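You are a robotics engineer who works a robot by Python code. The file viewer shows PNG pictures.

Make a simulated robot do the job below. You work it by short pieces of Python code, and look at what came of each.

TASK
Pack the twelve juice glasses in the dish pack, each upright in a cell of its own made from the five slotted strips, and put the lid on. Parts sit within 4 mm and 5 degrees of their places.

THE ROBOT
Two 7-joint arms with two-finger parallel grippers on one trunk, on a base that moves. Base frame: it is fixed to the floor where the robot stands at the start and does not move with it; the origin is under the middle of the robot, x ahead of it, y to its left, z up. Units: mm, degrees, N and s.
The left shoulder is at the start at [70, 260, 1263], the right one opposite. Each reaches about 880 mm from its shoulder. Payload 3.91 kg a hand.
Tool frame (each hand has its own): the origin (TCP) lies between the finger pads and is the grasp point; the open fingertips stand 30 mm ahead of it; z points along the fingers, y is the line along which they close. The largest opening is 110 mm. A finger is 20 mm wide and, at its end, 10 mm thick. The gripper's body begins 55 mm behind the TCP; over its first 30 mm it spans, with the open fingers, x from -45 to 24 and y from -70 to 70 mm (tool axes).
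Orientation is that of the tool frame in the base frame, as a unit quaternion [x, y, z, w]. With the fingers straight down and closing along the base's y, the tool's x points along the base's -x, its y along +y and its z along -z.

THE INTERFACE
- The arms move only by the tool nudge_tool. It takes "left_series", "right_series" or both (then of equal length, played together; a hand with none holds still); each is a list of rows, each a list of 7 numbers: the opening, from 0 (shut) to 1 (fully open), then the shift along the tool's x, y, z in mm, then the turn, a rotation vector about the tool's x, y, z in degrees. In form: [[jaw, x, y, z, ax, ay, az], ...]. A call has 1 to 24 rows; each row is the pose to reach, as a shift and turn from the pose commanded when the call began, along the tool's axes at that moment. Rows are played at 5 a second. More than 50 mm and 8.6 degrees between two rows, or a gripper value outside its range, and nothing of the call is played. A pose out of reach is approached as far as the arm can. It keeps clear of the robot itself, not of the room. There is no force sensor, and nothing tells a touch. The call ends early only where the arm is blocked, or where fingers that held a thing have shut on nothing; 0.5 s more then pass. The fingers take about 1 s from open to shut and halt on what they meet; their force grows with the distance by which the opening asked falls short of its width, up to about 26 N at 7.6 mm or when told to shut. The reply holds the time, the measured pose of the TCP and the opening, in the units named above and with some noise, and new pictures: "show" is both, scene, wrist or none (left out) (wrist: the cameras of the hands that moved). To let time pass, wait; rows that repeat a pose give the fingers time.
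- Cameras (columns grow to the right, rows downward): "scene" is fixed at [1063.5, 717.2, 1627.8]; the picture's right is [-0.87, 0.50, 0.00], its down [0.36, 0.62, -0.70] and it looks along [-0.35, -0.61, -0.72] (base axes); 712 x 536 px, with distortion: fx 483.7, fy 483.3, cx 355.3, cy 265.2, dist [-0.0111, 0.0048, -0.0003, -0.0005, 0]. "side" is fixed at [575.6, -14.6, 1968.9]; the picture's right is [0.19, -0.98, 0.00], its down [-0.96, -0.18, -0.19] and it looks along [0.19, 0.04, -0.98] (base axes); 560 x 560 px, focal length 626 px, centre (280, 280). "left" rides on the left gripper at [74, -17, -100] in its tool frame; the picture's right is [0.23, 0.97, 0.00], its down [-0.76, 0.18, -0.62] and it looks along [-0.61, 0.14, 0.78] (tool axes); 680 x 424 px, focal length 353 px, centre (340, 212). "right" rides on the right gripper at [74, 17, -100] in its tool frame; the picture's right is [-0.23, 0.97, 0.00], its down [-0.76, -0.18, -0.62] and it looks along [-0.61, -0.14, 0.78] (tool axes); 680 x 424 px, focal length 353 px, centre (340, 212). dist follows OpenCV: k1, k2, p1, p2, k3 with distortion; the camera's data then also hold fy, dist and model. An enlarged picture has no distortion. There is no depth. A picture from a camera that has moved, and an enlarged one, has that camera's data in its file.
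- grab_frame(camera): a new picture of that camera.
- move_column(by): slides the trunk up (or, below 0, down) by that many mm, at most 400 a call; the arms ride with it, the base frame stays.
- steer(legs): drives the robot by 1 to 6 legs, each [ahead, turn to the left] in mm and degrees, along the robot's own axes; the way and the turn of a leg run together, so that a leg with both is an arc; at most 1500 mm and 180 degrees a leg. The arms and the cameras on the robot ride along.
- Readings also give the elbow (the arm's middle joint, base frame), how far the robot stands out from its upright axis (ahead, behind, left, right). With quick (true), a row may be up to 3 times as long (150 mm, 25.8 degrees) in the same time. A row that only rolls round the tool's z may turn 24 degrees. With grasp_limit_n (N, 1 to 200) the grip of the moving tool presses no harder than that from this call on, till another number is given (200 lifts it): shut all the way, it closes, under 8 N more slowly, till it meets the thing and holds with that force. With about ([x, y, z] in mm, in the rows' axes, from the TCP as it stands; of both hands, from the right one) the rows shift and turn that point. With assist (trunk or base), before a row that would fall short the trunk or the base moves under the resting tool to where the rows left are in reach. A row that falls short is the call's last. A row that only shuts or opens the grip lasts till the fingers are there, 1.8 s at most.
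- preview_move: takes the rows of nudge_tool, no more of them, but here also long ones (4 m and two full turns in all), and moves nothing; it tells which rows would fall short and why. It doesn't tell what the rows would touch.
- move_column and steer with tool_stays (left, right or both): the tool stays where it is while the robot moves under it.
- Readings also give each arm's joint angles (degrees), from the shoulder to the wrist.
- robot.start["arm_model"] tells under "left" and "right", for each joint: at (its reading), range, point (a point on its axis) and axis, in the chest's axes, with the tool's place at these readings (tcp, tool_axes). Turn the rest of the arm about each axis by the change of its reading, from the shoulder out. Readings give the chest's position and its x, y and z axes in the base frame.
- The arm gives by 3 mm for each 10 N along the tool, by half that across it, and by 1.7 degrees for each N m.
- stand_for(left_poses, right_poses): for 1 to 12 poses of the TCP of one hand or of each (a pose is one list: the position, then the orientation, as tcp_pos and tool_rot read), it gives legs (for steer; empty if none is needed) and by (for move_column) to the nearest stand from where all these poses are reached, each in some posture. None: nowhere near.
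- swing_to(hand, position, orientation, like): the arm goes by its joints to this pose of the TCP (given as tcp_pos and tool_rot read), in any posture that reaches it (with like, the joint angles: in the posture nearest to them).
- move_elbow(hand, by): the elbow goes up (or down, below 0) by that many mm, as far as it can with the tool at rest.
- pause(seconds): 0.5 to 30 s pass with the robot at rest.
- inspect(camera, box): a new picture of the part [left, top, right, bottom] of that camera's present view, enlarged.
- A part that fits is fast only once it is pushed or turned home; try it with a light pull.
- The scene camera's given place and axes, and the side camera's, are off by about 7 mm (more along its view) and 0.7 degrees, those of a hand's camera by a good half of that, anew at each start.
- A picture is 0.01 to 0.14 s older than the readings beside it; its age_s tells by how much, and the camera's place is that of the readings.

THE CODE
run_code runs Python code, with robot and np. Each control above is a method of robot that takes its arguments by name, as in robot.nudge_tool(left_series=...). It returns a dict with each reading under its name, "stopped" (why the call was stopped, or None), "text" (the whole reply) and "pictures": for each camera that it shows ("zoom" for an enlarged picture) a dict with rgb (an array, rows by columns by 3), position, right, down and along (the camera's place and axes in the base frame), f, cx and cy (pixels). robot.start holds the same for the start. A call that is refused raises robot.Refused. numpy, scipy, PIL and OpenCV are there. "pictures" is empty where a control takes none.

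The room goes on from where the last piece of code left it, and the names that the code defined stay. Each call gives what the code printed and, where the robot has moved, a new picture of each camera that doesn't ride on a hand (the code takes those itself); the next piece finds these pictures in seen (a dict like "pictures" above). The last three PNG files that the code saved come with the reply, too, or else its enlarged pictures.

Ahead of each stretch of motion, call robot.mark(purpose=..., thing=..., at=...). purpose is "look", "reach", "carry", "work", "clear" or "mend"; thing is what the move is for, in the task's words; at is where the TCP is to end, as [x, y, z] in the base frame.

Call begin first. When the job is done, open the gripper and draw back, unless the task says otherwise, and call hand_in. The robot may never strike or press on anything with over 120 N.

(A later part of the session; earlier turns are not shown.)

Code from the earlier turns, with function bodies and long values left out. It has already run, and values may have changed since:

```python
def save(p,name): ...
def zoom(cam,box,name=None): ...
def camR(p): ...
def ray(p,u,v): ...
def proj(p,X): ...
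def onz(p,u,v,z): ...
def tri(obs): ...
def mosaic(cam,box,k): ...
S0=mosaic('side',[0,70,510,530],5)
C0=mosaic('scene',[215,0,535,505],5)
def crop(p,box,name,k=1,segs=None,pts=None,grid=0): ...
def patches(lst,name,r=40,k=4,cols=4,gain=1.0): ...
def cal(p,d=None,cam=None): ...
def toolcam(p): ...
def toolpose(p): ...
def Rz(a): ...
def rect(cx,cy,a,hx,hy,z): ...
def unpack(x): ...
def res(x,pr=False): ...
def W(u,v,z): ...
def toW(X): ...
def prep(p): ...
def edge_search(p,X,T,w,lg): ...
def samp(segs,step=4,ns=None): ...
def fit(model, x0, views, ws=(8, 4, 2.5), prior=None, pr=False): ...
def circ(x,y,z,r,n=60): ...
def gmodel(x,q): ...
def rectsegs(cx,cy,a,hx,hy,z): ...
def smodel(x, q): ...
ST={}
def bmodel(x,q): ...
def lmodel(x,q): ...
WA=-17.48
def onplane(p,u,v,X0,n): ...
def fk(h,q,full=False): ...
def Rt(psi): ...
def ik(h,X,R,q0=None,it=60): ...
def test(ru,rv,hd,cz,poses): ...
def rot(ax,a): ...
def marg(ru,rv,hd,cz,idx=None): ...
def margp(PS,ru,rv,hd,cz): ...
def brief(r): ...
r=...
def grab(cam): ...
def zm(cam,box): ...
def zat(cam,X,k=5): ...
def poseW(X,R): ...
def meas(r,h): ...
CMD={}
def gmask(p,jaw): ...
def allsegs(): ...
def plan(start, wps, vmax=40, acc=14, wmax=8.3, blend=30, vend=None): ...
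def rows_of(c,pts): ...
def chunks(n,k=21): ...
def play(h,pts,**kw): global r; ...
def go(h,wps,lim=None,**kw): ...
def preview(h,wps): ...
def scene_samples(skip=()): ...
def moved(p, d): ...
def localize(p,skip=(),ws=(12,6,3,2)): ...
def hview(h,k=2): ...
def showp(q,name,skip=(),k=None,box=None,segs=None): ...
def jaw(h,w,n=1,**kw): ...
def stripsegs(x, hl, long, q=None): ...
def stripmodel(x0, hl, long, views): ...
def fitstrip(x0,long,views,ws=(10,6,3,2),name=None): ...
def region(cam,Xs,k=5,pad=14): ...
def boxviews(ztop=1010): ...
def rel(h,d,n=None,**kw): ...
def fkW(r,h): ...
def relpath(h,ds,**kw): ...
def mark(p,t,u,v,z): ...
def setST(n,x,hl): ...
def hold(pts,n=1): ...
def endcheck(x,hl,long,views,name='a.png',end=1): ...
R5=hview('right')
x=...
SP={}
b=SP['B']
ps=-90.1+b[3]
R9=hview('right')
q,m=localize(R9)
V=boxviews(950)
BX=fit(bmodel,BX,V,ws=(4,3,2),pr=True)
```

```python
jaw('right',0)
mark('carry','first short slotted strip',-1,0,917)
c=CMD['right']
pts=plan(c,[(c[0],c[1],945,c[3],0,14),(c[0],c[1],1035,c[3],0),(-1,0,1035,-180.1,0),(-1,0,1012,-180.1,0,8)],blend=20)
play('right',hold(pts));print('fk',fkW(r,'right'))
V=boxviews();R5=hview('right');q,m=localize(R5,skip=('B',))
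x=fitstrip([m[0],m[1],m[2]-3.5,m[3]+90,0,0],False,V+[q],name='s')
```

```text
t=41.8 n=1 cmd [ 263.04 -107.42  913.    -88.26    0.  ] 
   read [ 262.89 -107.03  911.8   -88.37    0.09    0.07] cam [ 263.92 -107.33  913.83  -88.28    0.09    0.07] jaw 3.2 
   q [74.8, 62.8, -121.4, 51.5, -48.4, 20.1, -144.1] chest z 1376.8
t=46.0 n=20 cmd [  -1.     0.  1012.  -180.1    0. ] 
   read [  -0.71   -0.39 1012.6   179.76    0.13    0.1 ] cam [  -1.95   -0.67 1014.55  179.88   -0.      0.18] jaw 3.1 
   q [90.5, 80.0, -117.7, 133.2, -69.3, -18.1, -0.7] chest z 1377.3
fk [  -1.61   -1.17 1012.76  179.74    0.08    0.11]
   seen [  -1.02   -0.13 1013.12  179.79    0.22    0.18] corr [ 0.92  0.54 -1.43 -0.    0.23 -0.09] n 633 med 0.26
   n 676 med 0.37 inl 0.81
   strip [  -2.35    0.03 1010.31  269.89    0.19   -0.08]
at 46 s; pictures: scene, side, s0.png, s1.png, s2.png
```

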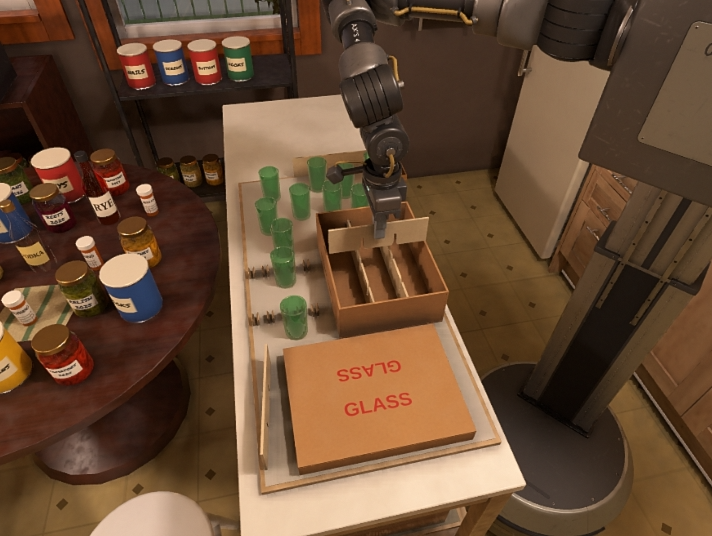

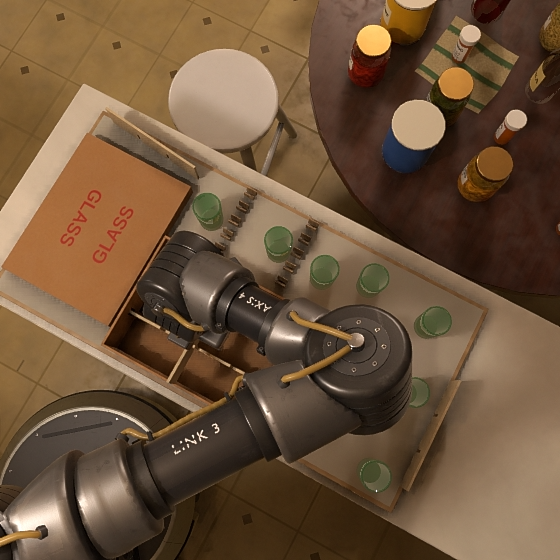

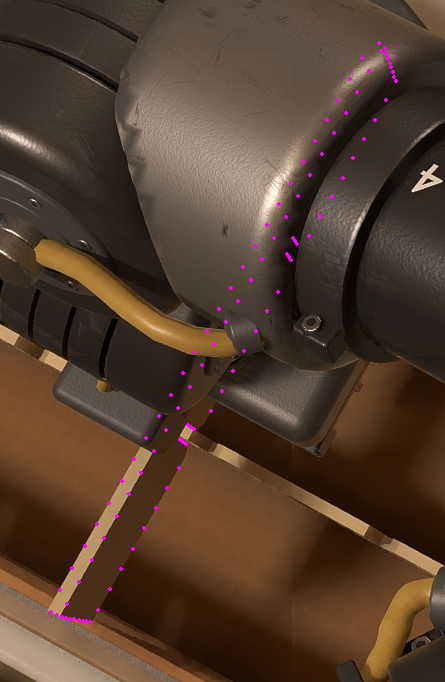

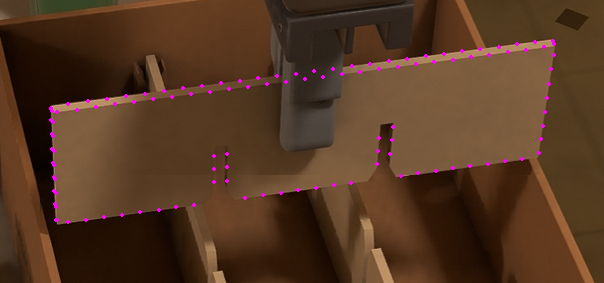

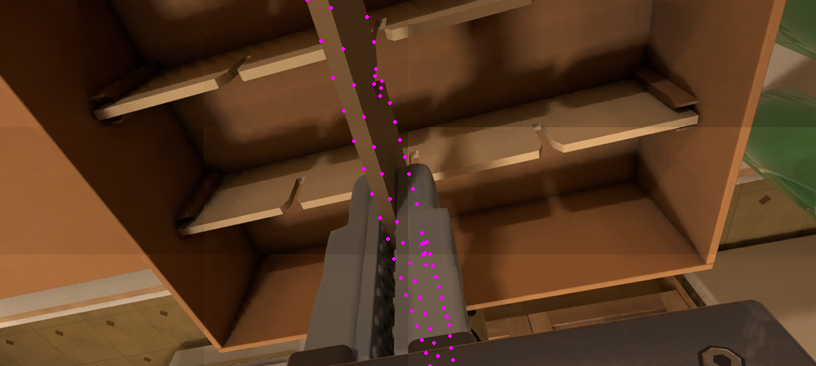

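```python
def look(n,x0,name=None):
    global V,q
    V=boxviews();q,m=localize(hview('right'),skip=(n,));return fitstrip(x0,False,V+[q],ws=(6,3,2),name=name)
def insert(n,x,vt):
    bu=toW([BX[0],BX[1],0])[0]-vt*np.radians(BX[2]-WA)
    x=x.copy();x[3]=(x[3]+180)%360-180
    for k in range(3):
        du=bu-x[0];dv=vt-x[1];gap=x[2]-59.4-942
        if abs(du)<0.6: break
        dz=-max(0,(gap-3)*(1 if k else .9));d=np.array([du*.9,dv*.7,dz])
        relpath('right',[d*.6,d]);x=look(n,x+[*d,0,0,0])
    else: print('not aligned');return x
    d=np.array([du*.6,dv*.6,0]);gap=x[2]-59.4-942;zs=[2,5,9,13] if gap<5 else [2,5,8,11,15]
    relpath('right',[d+[0,0,-z] for z in zs]);x=look(n,x+[d[0],d[1],-zs[-1],0,0,0],'s')
    if abs(x[5])>0.6 or abs(x[1]-vt)>1.5: print('check!');return x
    D=x[2]-914.1+1.0;t=CMD['right']+[(bu-.2-x[0])*.5,(vt-x[1])*.6,0,(-90-x[3])*.6,0]
    go('right',[(t[0],t[1],t[2]-12,t[3],0,7),(t[0],t[1],t[2]-56,t[3],0,7),(t[0],t[1],t[2]-D,t[3],0,8)],acc=4,blend=3)
    return look(n,np.array([bu,vt,914.1,-90,0,0]),'s')
x=insert('B',x,0.0)
```

```text
t=46.7 n=2 cmd [   0.4    -0.02 1006.68 -180.1     0.  ] 
   read [   0.58   -0.82 1007.8   179.87    0.13    0.1 ] cam [  -1.23   -1.17 1007.11  179.98    0.07    0.04] jaw 3.1 
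   q [89.5, 79.8, -118.0, 132.2, -68.1, -18.7, -1.9] chest z 1377.2
   seen [   0.31   -0.82 1007.21  179.83    0.24    0.15] corr [ 1.54  0.35  0.1   0.11  0.17 -0.15] n 633 med 0.26
   n 672 med 0.39 inl 0.83
   strip [  -0.98   -0.67 1004.46  -90.08    0.21   -0.11]
t=47.9 n=4 cmd [   0.5     0.38  993.68 -180.1     0.  ] 
   read [  0.73  -0.98 994.6  179.76   0.13   0.1 ] cam [ -0.3   -0.39 995.99 179.94  -0.03   0.09] jaw 3.1 
   q [87.3, 79.1, -118.6, 130.6, -65.5, -20.0, -3.4] chest z 1377.2
   seen [  0.78  -0.86 994.98 179.79   0.19   0.16] corr [ 1.08 -0.47 -1.01  0.07  0.22 -0.15] n 509 med 0.32
   n 681 med 0.39 inl 0.84
   strip [ -0.53  -0.71 992.21 -90.12   0.18  -0.06]
t=50.7 n=12 cmd [   0.27    0.8   914.57 -180.03    0.  ] 
   read [ -0.5   -1.06 916.5  179.87   0.03   0.23] cam [  0.21  -2.42 917.72 179.97  -0.11   0.2 ] jaw 3.1 
   q [76.3, 73.1, -124.0, 120.3, -48.5, -25.2, -12.0] chest z 1376.6
   seen [ -1.24  -0.01 915.7  179.89   1.16   0.21] corr [-1.44  2.41 -2.02  0.01  1.27 -0.07] n 267 med 0.44
   n 598 med 0.41 inl 0.82
   strip [ -0.72  -0.1  914.02 -90.14   0.32  -0.04]
at 51 s; pictures: scene, side, s0.png, s1.png, s2.png
```

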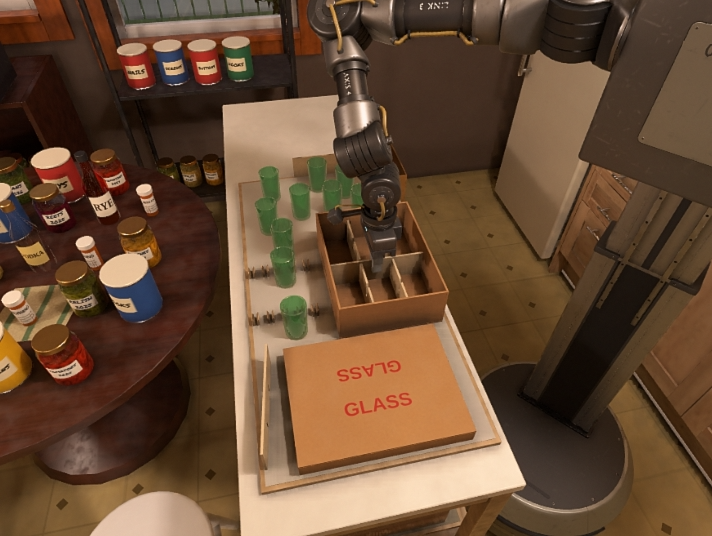

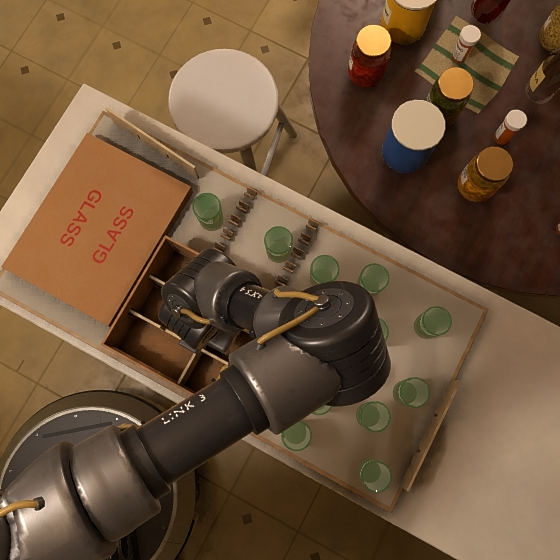

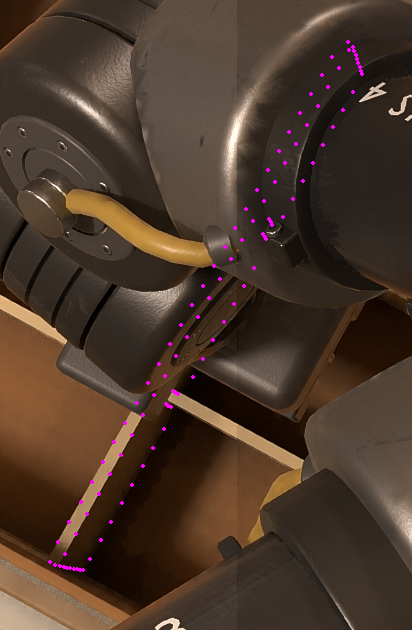

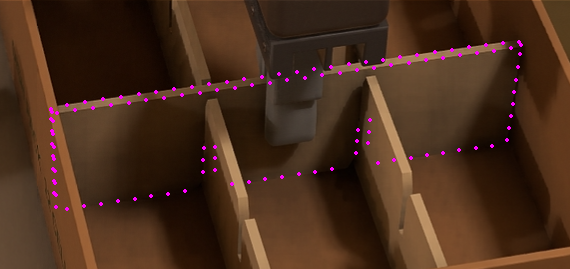

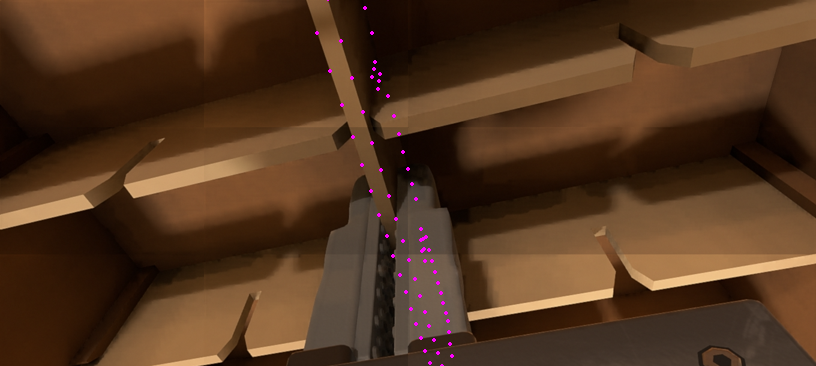

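```python
setST('B',x,100.8)
mark('clear','first short slotted strip',0,0,990)
jaw('right',22)
b=SP['A'];mark('reach','second short slotted strip',b[0],b[1],913)
ps=-90.1+b[3]
go('right',[(0,0.5,998,-180,22),(b[0]+.3,b[1]+.3,995,ps,22),(b[0]+.3,b[1]+.3,950,ps,22,18),(b[0]+.3,b[1]+.3,913,ps,22,10)],blend=22)
R9=hview('right');showp(R9,'a.png');print('fk',fkW(r,'right'))
def boxup():
    global V,BX
    V=boxviews(950);BX=fit(bmodel,BX,V,ws=(4,3,2),pr=True);print('box',toW([BX[0],BX[1],BX[5]]),BX[2]-WA)
boxup();showp(zat('scene',W(*b[:3]),3),'b.png')
for n,x0,lg in(('L1',[-35.4,0,914,0,0,0],True),('L2',[32.7,0,914,0,0,0],True),('B',[-.8,0,914,-90,0,0],False)): SP[n]=fitstrip(x0,lg,V,ws=(4,3,2));setST(n,SP[n],134.75 if lg else 100.8)
```

```text
t=51.2 n=1 cmd [   0.27    0.8   914.57 -180.03   22.  ] 
   read [ -0.61  -0.04 916.6  179.87   0.03   0.23] cam [  0.84  -2.64 915.32 179.99  -0.03   0.19] jaw 22.3 
   q [76.2, 73.0, -124.0, 120.2, -48.3, -25.4, -12.0] chest z 1377.0
t=55.8 n=20 cmd [255.   266.56 913.   -96.69  22.  ] 
   read [255.75 265.21 913.5  -96.76  -0.09  -0.07] cam [256.15 264.76 914.35 -96.77  -0.06  -0.06] jaw 22.3 
   q [75.7, 15.6, -137.0, 22.3, -50.5, 37.4, -107.3] chest z 1377.4
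fk [256.19 265.04 913.84 -96.84   0.03  -0.05]
   n 740 med 0.15 inl 0.94
box [ -0.7    0.12 941.82] 0.08441170312973867
   n 793 med 0.34 inl 0.9
   strip [-34.19   0.84 914.25   0.05  -0.29   0.15]
   n 789 med 0.29 inl 0.89
   strip [ 33.74   0.69 914.26   0.05   0.1   -0.07]
   n 629 med 0.31 inl 0.93
   strip [ -0.84   0.22 914.1  -90.09   0.08  -0.01]
at 56 s; pictures: scene, side, a.png, b.png
```

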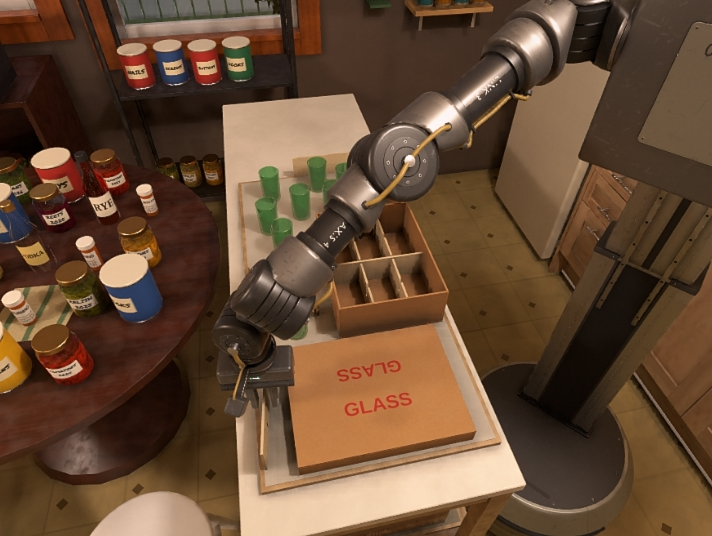

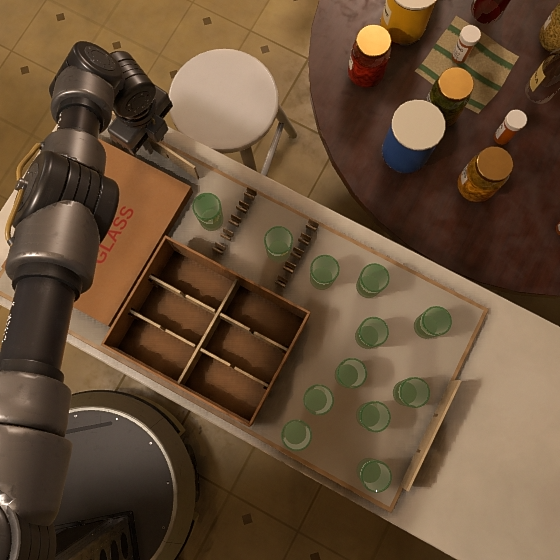

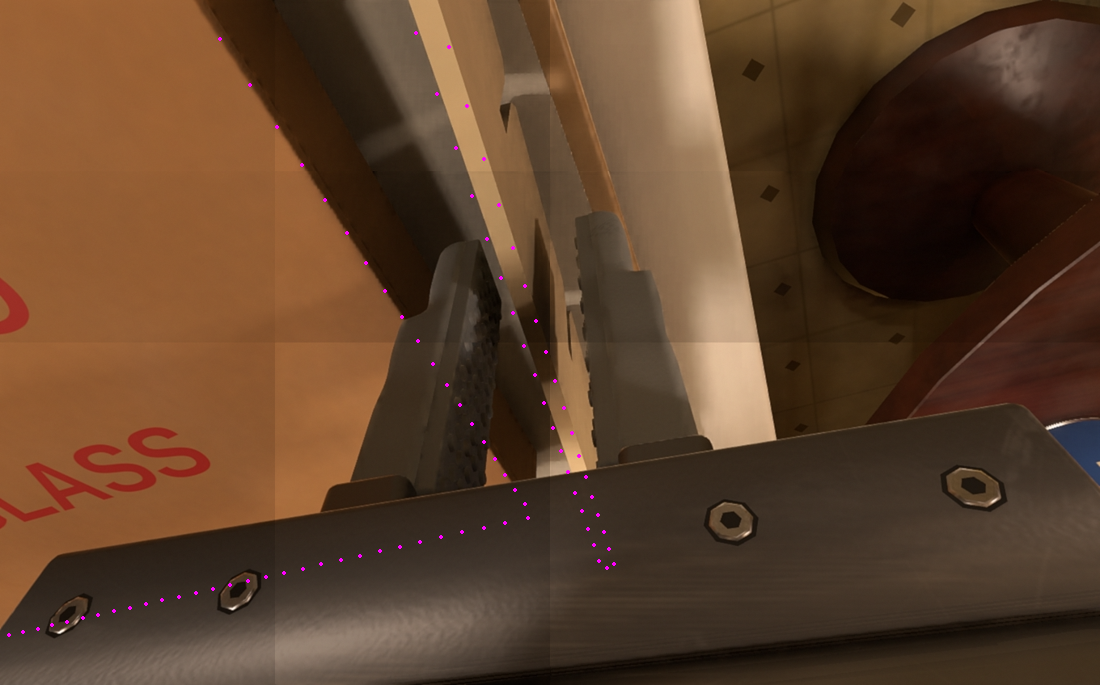

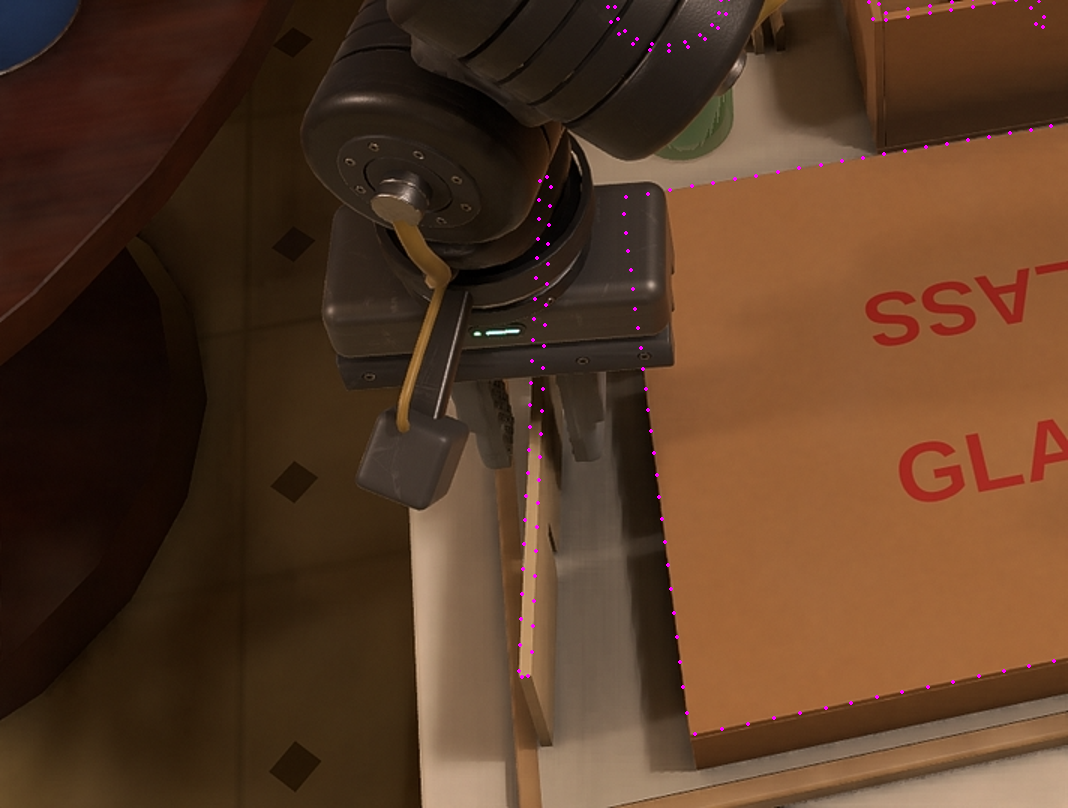

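```python
jaw('right',0)
mark('carry','second short slotted strip',-1,68.6,917)
c=CMD['right']
pts=plan(c,[(c[0],c[1],935,c[3],0,16),(c[0],c[1],1032,c[3],0),(-1.0,69.3,1032,-180,0),(-1.0,69.3,1010,-180,0,8)],blend=25)
play('right',hold(pts));print('fk',fkW(r,'right'))
V=boxviews();R5=hview('right');q,m=localize(R5,skip=('A',))
x=fitstrip([m[0],m[1],m[2]-3,-90,0,0],False,V+[q],name='s')
```

```text
t=56.6 n=1 cmd [255.   266.56 913.   -96.69   0.  ] 
   read [255.94 265.27 913.3  -96.76  -0.07   0.09] cam [256.28 264.75 914.11 -96.75  -0.05  -0.03] jaw 3.2 
   q [75.6, 15.5, -137.2, 22.1, -50.4, 37.6, -107.3] chest z 1377.4
t=60.5 n=18 cmd [  -1.    69.3 1010.  -180.     0. ] 
   read [   0.29   67.34 1010.1  -179.9    -0.02   -0.11] cam [  -0.08   66.79 1010.83 -179.83   -0.02   -0.17] jaw 3.1 
   q [87.8, 66.7, -113.8, 131.6, -70.8, -17.5, 11.2] chest z 1375.9
fk [  -0.73   68.4  1010.21 -179.85   -0.04   -0.09]
   seen [   0.2    68.28 1010.12 -179.95    0.18   -0.09] corr [ 0.28  1.49 -0.71  0.08  0.19 -0.13] n 600 med 0.21
   n 677 med 0.35 inl 0.78
   strip [   0.07   68.51 1006.63  -89.91   -0.11   -0.04]
at 61 s; pictures: scene, side, s0.png, s1.png, s2.png
```

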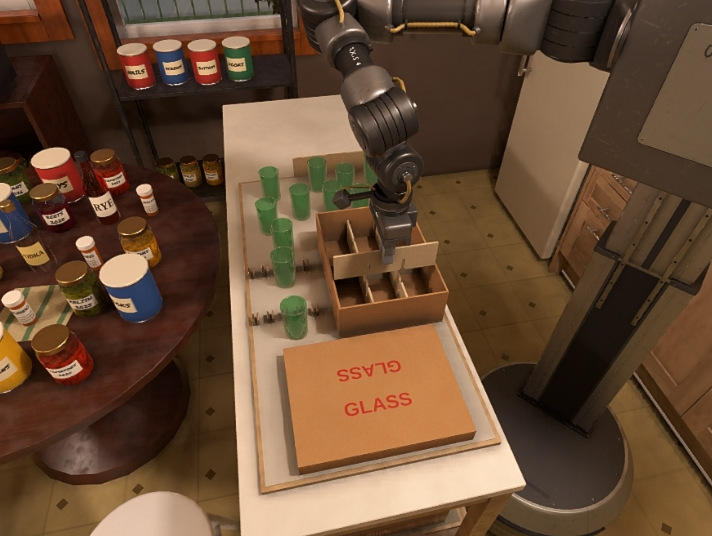

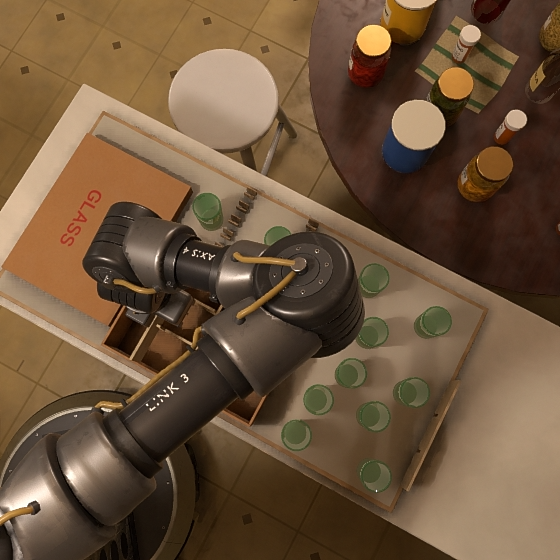

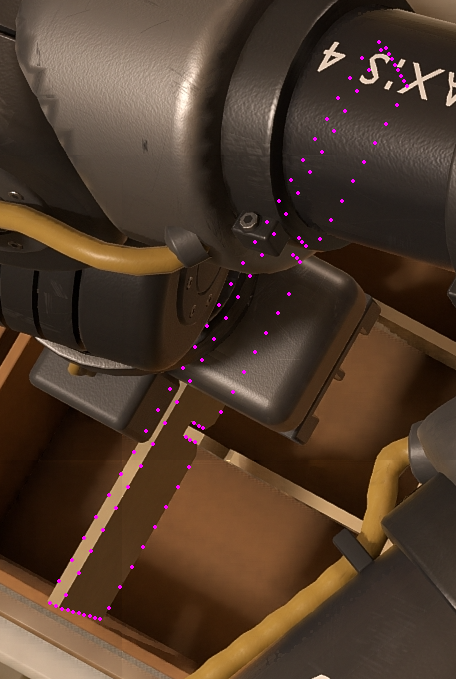

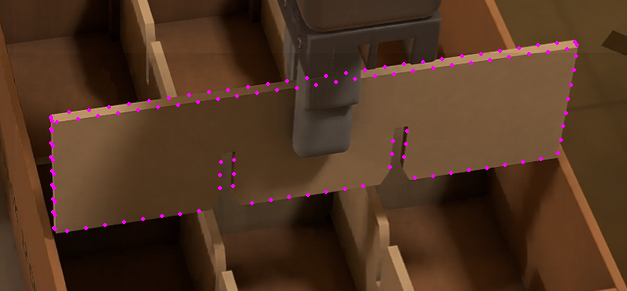

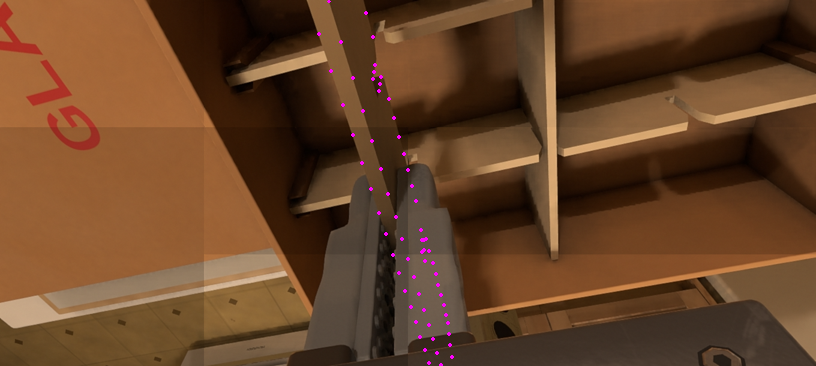

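```python
x=insert('A',x,68.6)
```

```text
t=61.2 n=2 cmd [  -1.78   69.36 1007.99 -180.      0.  ] 
   read [  -1.15   68.25 1009.2  -179.77   -0.04   -0.23] cam [  -1.08   67.88 1010.12 -179.74   -0.17   -0.22] jaw 3.1 
   q [87.5, 66.6, -113.9, 131.6, -70.7, -17.8, 11.2] chest z 1375.9
   seen [  -0.39   68.53 1008.9  -179.9     0.14   -0.08] corr [ 0.69  0.65 -1.22  0.14  0.31 -0.16] n 598 med 0.21
   n 681 med 0.4 inl 0.78
   strip [  -0.5    68.69 1005.58  -89.83   -0.09    0.03]
t=62.4 n=4 cmd [  -1.97   69.31  994.99 -180.      0.  ] 
   read [  -1.97   70.19  995.7  -179.77   -0.02   -0.11] cam [  -2.39   69.08  996.53 -179.73   -0.17   -0.19] jaw 3.1 
   q [85.3, 66.0, -114.2, 130.0, -68.9, -19.4, 9.9] chest z 1375.9
   seen [  -0.95   69.17  995.47 -179.87    0.2    -0.14] corr [ 1.44  0.1  -1.06  0.05  0.37 -0.14] n 476 med 0.25
   n 668 med 0.4 inl 0.77
   strip [ -1.11  69.27 992.2  -89.79  -0.09  -0.03]
t=65.1 n=12 cmd [  -1.91   68.9   915.89 -180.12    0.  ] 
   read [  -2.09   66.59  917.5  -179.77   -0.02   -0.11] cam [  -2.32   65.99  917.47 -179.66   -0.05   -0.22] jaw 3.1 
   q [73.2, 62.5, -116.1, 119.2, -56.2, -25.8, -0.3] chest z 1377.8
   seen [  -3.31   67.06  916.79 -179.36   -1.38    0.01] corr [-0.99  1.07 -0.69  0.23 -1.32  0.3 ] n 241 med 0.55
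   n 576 med 0.45 inl 0.79
   strip [ -1.24  67.87 914.09 -89.84   0.92  -0.11]
at 65 s; pictures: scene, side, s0.png, s1.png, s2.png
```

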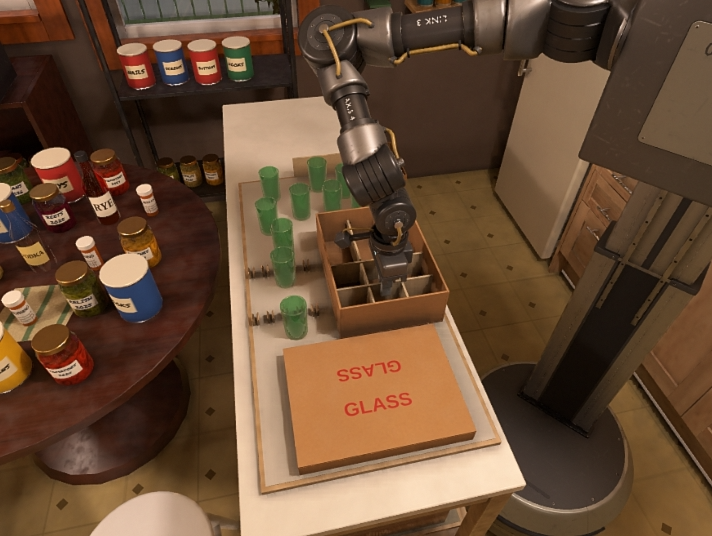

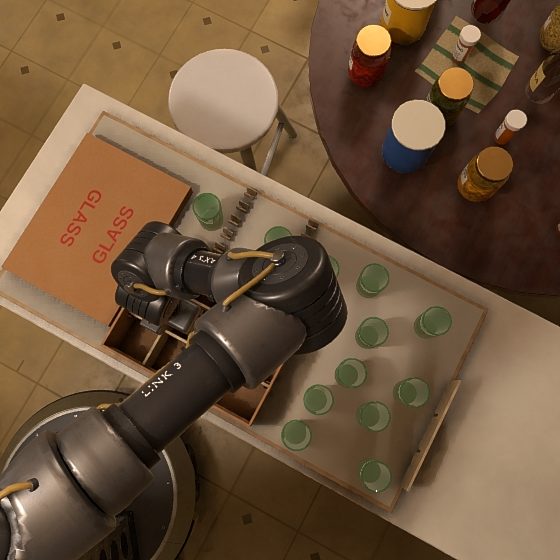

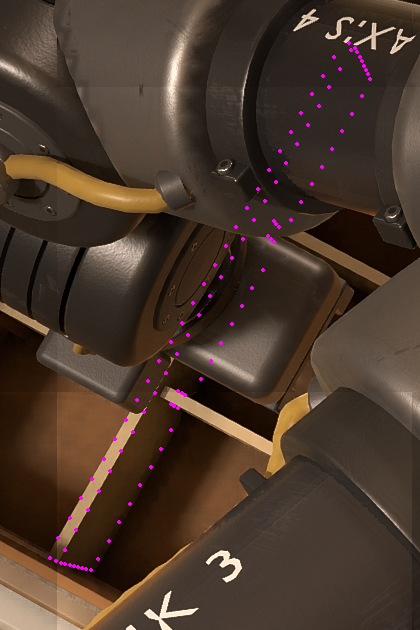

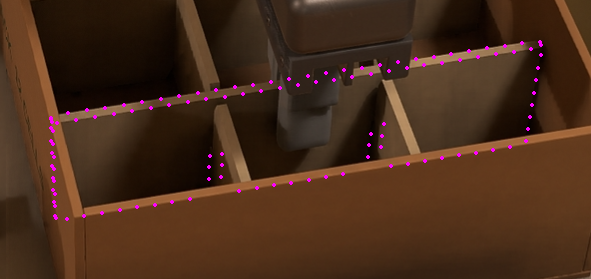

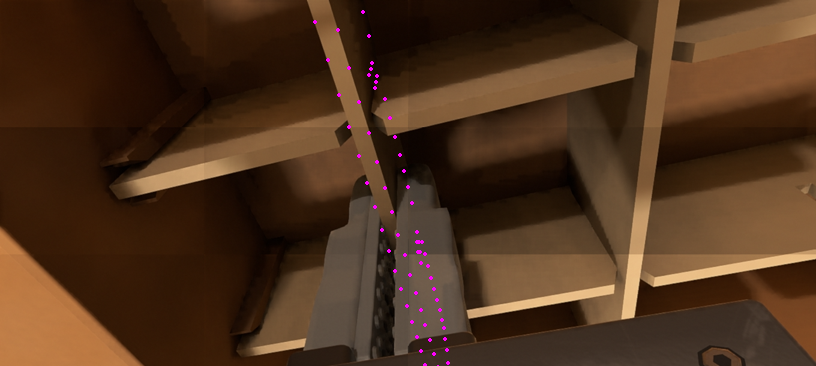

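```python
setST('A',x,100.8)
b=SP['C'];ps=-180.1
wps=[(-1.9,68.6,998,-180,22),(b[0],b[1]+.5,995,ps,22),(b[0],b[1]+.5,950,ps,22,18),(b[0],b[1]+.5,913,ps,22,10)]
preview('right',wps)
mark('clear','second short slotted strip',-2,68,990)
jaw('right',22)
mark('reach','third short slotted strip',b[0],b[1],913)
go('right',wps,blend=22)
R9=hview('right');showp(R9,'a.png');print('fk',fkW(r,'right'))
boxup();showp(zat('scene',W(*b[:3]),4),'b.png')
for n,x0,lg in(('L1',[-34.8,0,914,0,0,0],True),('L2',[33,0,914,0,0,0],True),('B',[-.8,0,914,-90,0,0],False),('A',[-1,68,914,-90,0,0],False)): SP[n]=fitstrip(x0,lg,V,ws=(4,3,2));setST(n,SP[n],134.75 if lg else 100.8)
```

```text
every row is in reach
t=65.6 n=1 cmd [  -1.91   68.9   915.89 -180.12   22.  ] 
   read [  -1.76   67.53  915.5  -179.77   -0.04   -0.23] cam [  -2.13   66.62  916.98 -179.67   -0.13   -0.17] jaw 22.3 
   q [73.1, 62.4, -116.2, 119.0, -56.0, -25.8, -0.5] chest z 1377.6
t=70.5 n=22 cmd [  25.98 -412.82  913.   -180.1    22.  ] 
   read [  27.02 -414.06  913.5  -179.66    0.     -0.  ] cam [  26.83 -416.42  912.99 -179.61   -0.01   -0.01] jaw 22.3 
   q [98.3, 108.9, -146.7, 67.4, -42.8, 14.3, -84.8] chest z 1377.1
fk [  26.63 -414.32  913.13 -179.84    0.09    0.08]
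   n 800 med 0.13 inl 1.0
box [ -1.29   0.49 941.81] 0.2924645908789323
   n 786 med 0.35 inl 0.92
   strip [-35.16  -0.01 914.17   0.39  -0.31   0.08]
   n 787 med 0.3 inl 0.9
   strip [ 32.78   0.25 914.28   0.38   0.13   0.21]
   n 605 med 0.29 inl 0.91
   strip [ -1.35   0.59 914.12 -89.88   0.02  -0.02]
   n 613 med 0.31 inl 0.84
   strip [ -1.61  67.79 914.14 -89.77   0.02  -0.04]
at 70 s; pictures: scene, side, a.png, b.png
```

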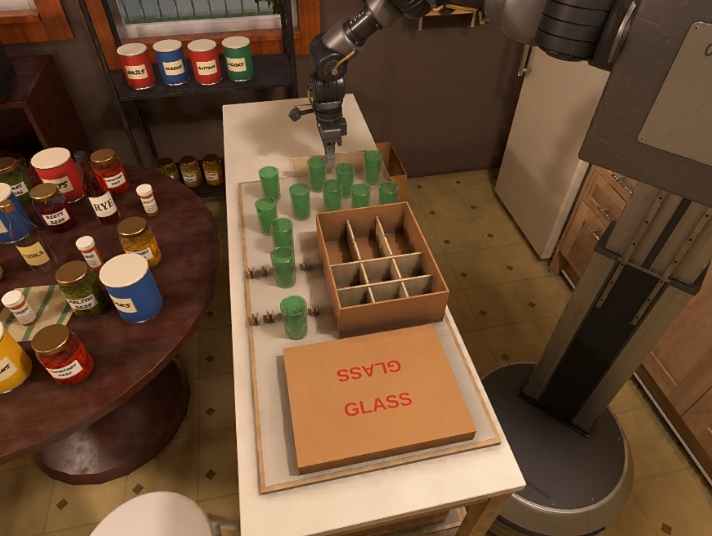

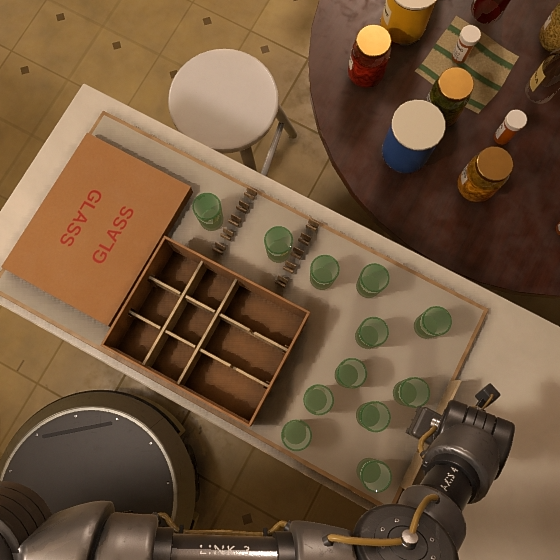

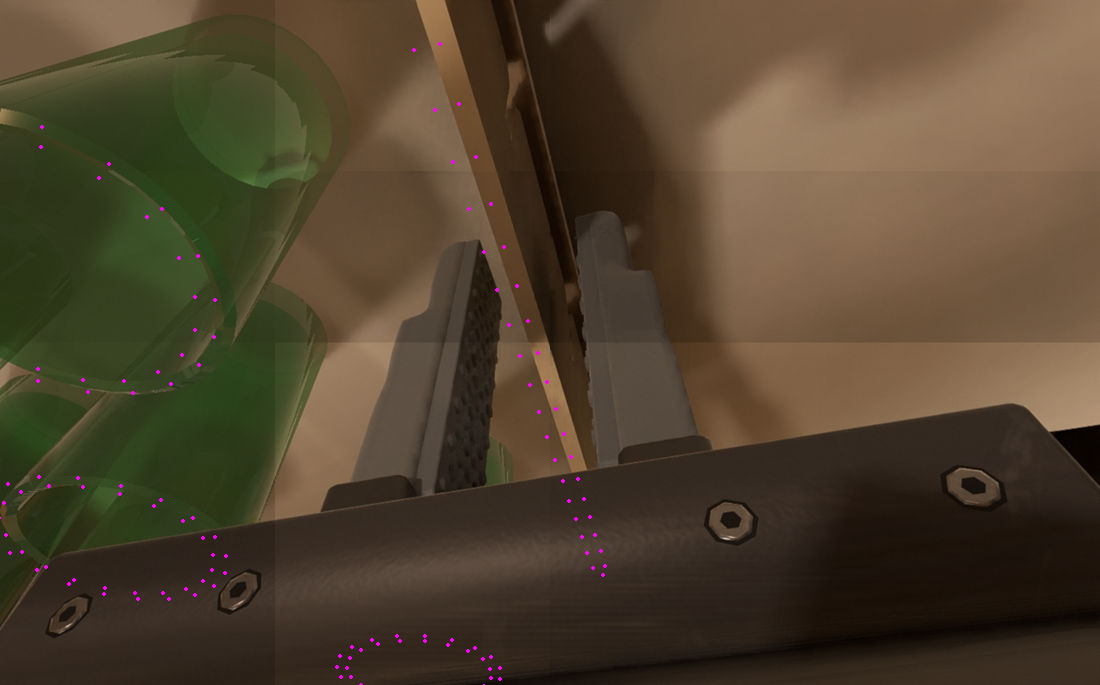

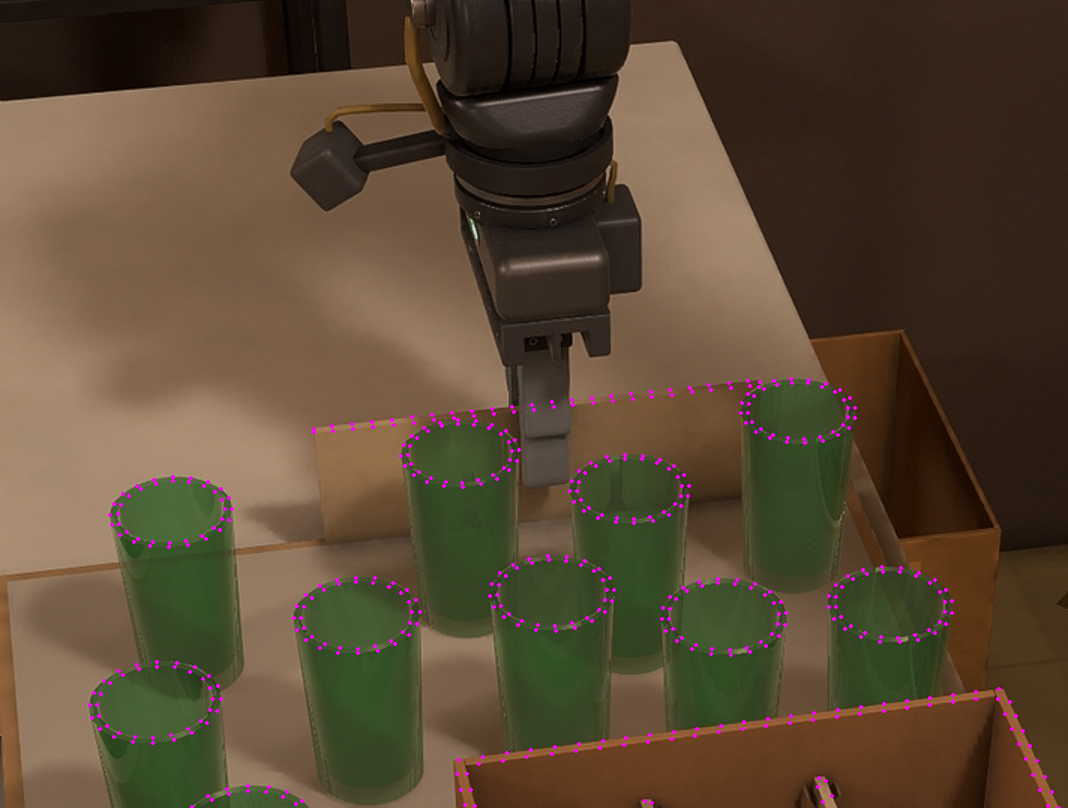

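```python
jaw('right',0)
mark('carry','third short slotted strip',-1,-68,917)
c=CMD['right']
pts=plan(c,[(c[0],c[1],935,c[3],0,16),(c[0],c[1],1034,c[3],0),(-0.6,-67.3,1034,-179.8,0),(-0.6,-67.3,1010,-179.8,0,8)],blend=22)
play('right',hold(pts));print('fk',fkW(r,'right'))
V=boxviews();R5=hview('right');q,m=localize(R5,skip=('C',))
x=fitstrip([m[0]-1,m[1],m[2]-3,-89.8,0,0],False,V+[q],name='s')
```

```text
t=71.0 n=1 cmd [  25.98 -412.82  913.   -180.1     0.  ] 
   read [  26.52 -413.8   914.3  -179.66    0.11   -0.02] cam [  26.84 -413.99  914.27 -179.67   -0.01   -0.04] jaw 3.7 
   q [98.1, 108.9, -146.4, 67.5, -42.8, 14.2, -84.8] chest z 1377.2
t=74.7 n=17 cmd [  -0.6  -67.3 1010.  -179.8    0. ] 
   read [  -1.96  -67.67 1013.7  -179.77    0.11   -0.02] cam [  -0.9   -67.84 1012.7  -179.69   -0.07   -0.04] jaw 3.1 
   q [76.3, 92.8, -103.7, 131.3, -68.4, -17.1, -15.8] chest z 1377.5
fk [  -1.7   -68.2  1012.39 -179.84    0.07   -0.05]
   seen [  -1.45  -67.51 1012.47 -179.83    0.34    0.05] corr [-0.54  0.32 -0.23  0.09  0.41 -0.13] n 994 med 0.31
   n 646 med 0.34 inl 0.78
   strip [  -3.45  -67.35 1008.53  -89.8     0.07   -0.14]
at 75 s; pictures: scene, side, s0.png, s1.png, s2.png
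```

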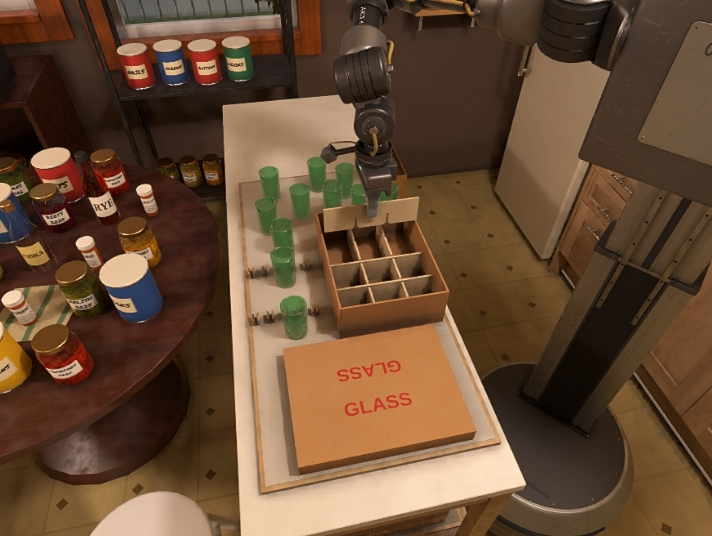

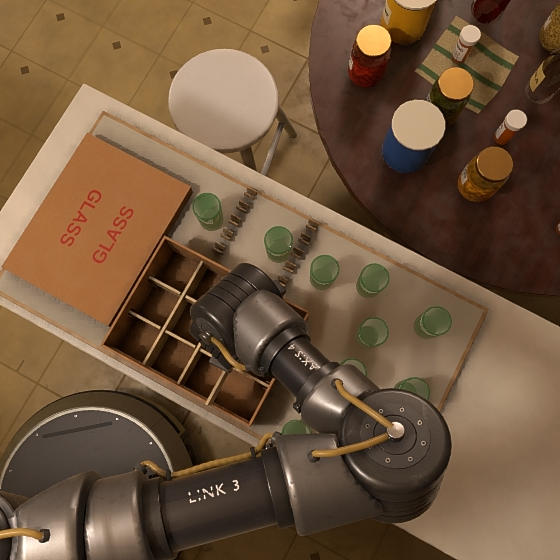

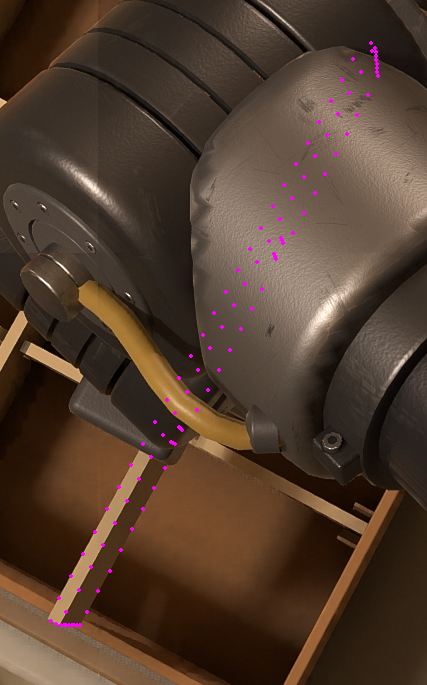

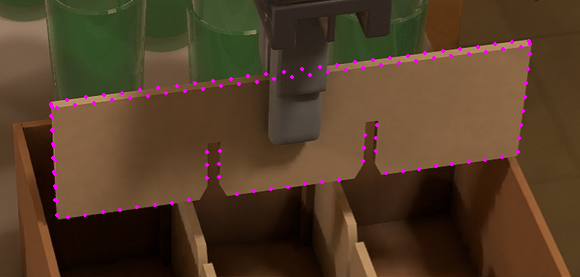

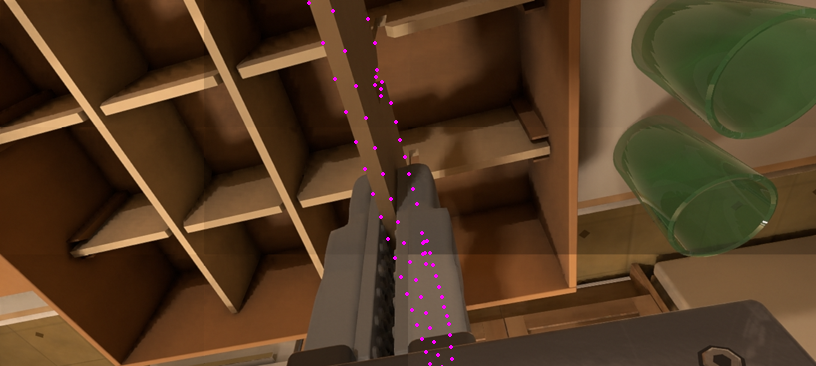

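```python
def insert(n,x,vt):
    by=BX[2]-WA;bu=toW([BX[0],BX[1],0])[0]-vt*np.radians(by)
    for k in range(3):
        du=bu-x[0];dv=vt-x[1];gap=x[2]-59.4-942
        if abs(du)<0.6: break
        dz=-max(0,(gap-3)*(1 if k else .6));d=np.array([du*.75,dv*.7,dz])
        relpath('right',[d*.6,d]);x=look(n,x+[*d,0,0,0])
    else: print('not aligned');return x
    d=np.array([du*.6,dv*.6,0]);gap=x[2]-59.4-942;zs=[2,5,9,13] if gap<5 else [2,5,8,11,15]
    relpath('right',[d+[0,0,-z] for z in zs]);x=look(n,x+[d[0],d[1],-zs[-1],0,0,0],'s')
    if abs(x[5])>0.6 or abs(x[1]-vt)>1.5: print('check!');return x
    D=x[2]-914.1+1.0;t=CMD['right']+[(bu-x[0])*.5,(vt-x[1])*.6,0,(-90+by-x[3])*.6,0]
    go('right',[(t[0],t[1],t[2]-12,t[3],0,7),(t[0],t[1],t[2]-56,t[3],0,7),(t[0],t[1],t[2]-D,t[3],0,8)],acc=4,blend=3)
    return look(n,np.array([bu,vt,914.1,-90+by,0,0]),'s')
x=insert('C',x,-67.7)
```

```text
t=75.4 n=2 cmd [   1.28  -67.54 1007.52 -179.8     0.  ] 
   read [   0.78  -68.07 1009.2  -179.66    0.     -0.  ] cam [  -0.26  -70.01 1008.27 -179.53    0.04    0.06] jaw 3.1 
   q [75.9, 92.5, -104.0, 130.5, -67.5, -17.2, -16.6] chest z 1377.5
   seen [   1.84  -70.41 1006.67  179.96    1.29    0.4 ] corr [ 2.1  -0.4  -1.6   0.33  1.25 -0.51] n 761 med 0.63
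   n 618 med 0.4 inl 0.84
   strip [  -0.75  -67.36 1005.15  -89.82    0.38   -0.14]
t=76.6 n=4 cmd [   1.16  -67.75  994.52 -179.8     0.  ] 
   read [   1.27  -67.6   993.5  -179.66    0.     -0.  ] cam [   1.19  -69.17  994.3  -179.64   -0.08    0.  ] jaw 3.1 
   q [74.0, 91.5, -105.6, 128.6, -64.0, -18.7, -18.3] chest z 1377.5
   seen [   2.04  -67.62  994.41 -179.79    0.26    0.11] corr [ 0.85  1.54  0.11  0.11  0.34 -0.14] n 848 med 0.38
   n 646 med 0.31 inl 0.77
   strip [  0.06 -67.47 990.41 -89.73   0.11  -0.07]
t=79.3 n=12 cmd [   0.67  -67.88  917.22 -179.79    0.  ] 
   read [   1.16  -66.58  918.1  -179.66   -0.02   -0.11] cam [   1.39  -68.53  917.73 -179.61   -0.14    0.01] jaw 3.1 
   q [63.6, 84.4, -111.9, 118.8, -46.6, -23.3, -25.5] chest z 1377.6
   seen [   1.66  -67.25  918.27 -179.79    0.17    0.01] corr [ 0.24  1.17  0.62 -0.01  0.29 -0.21] n 360 med 0.4
   n 547 med 0.37 inl 0.85
   strip [ -0.29 -67.06 913.98 -89.75  -0.06  -0.02]
at 79 s; pictures: scene, side, s0.png, s1.png, s2.png
```

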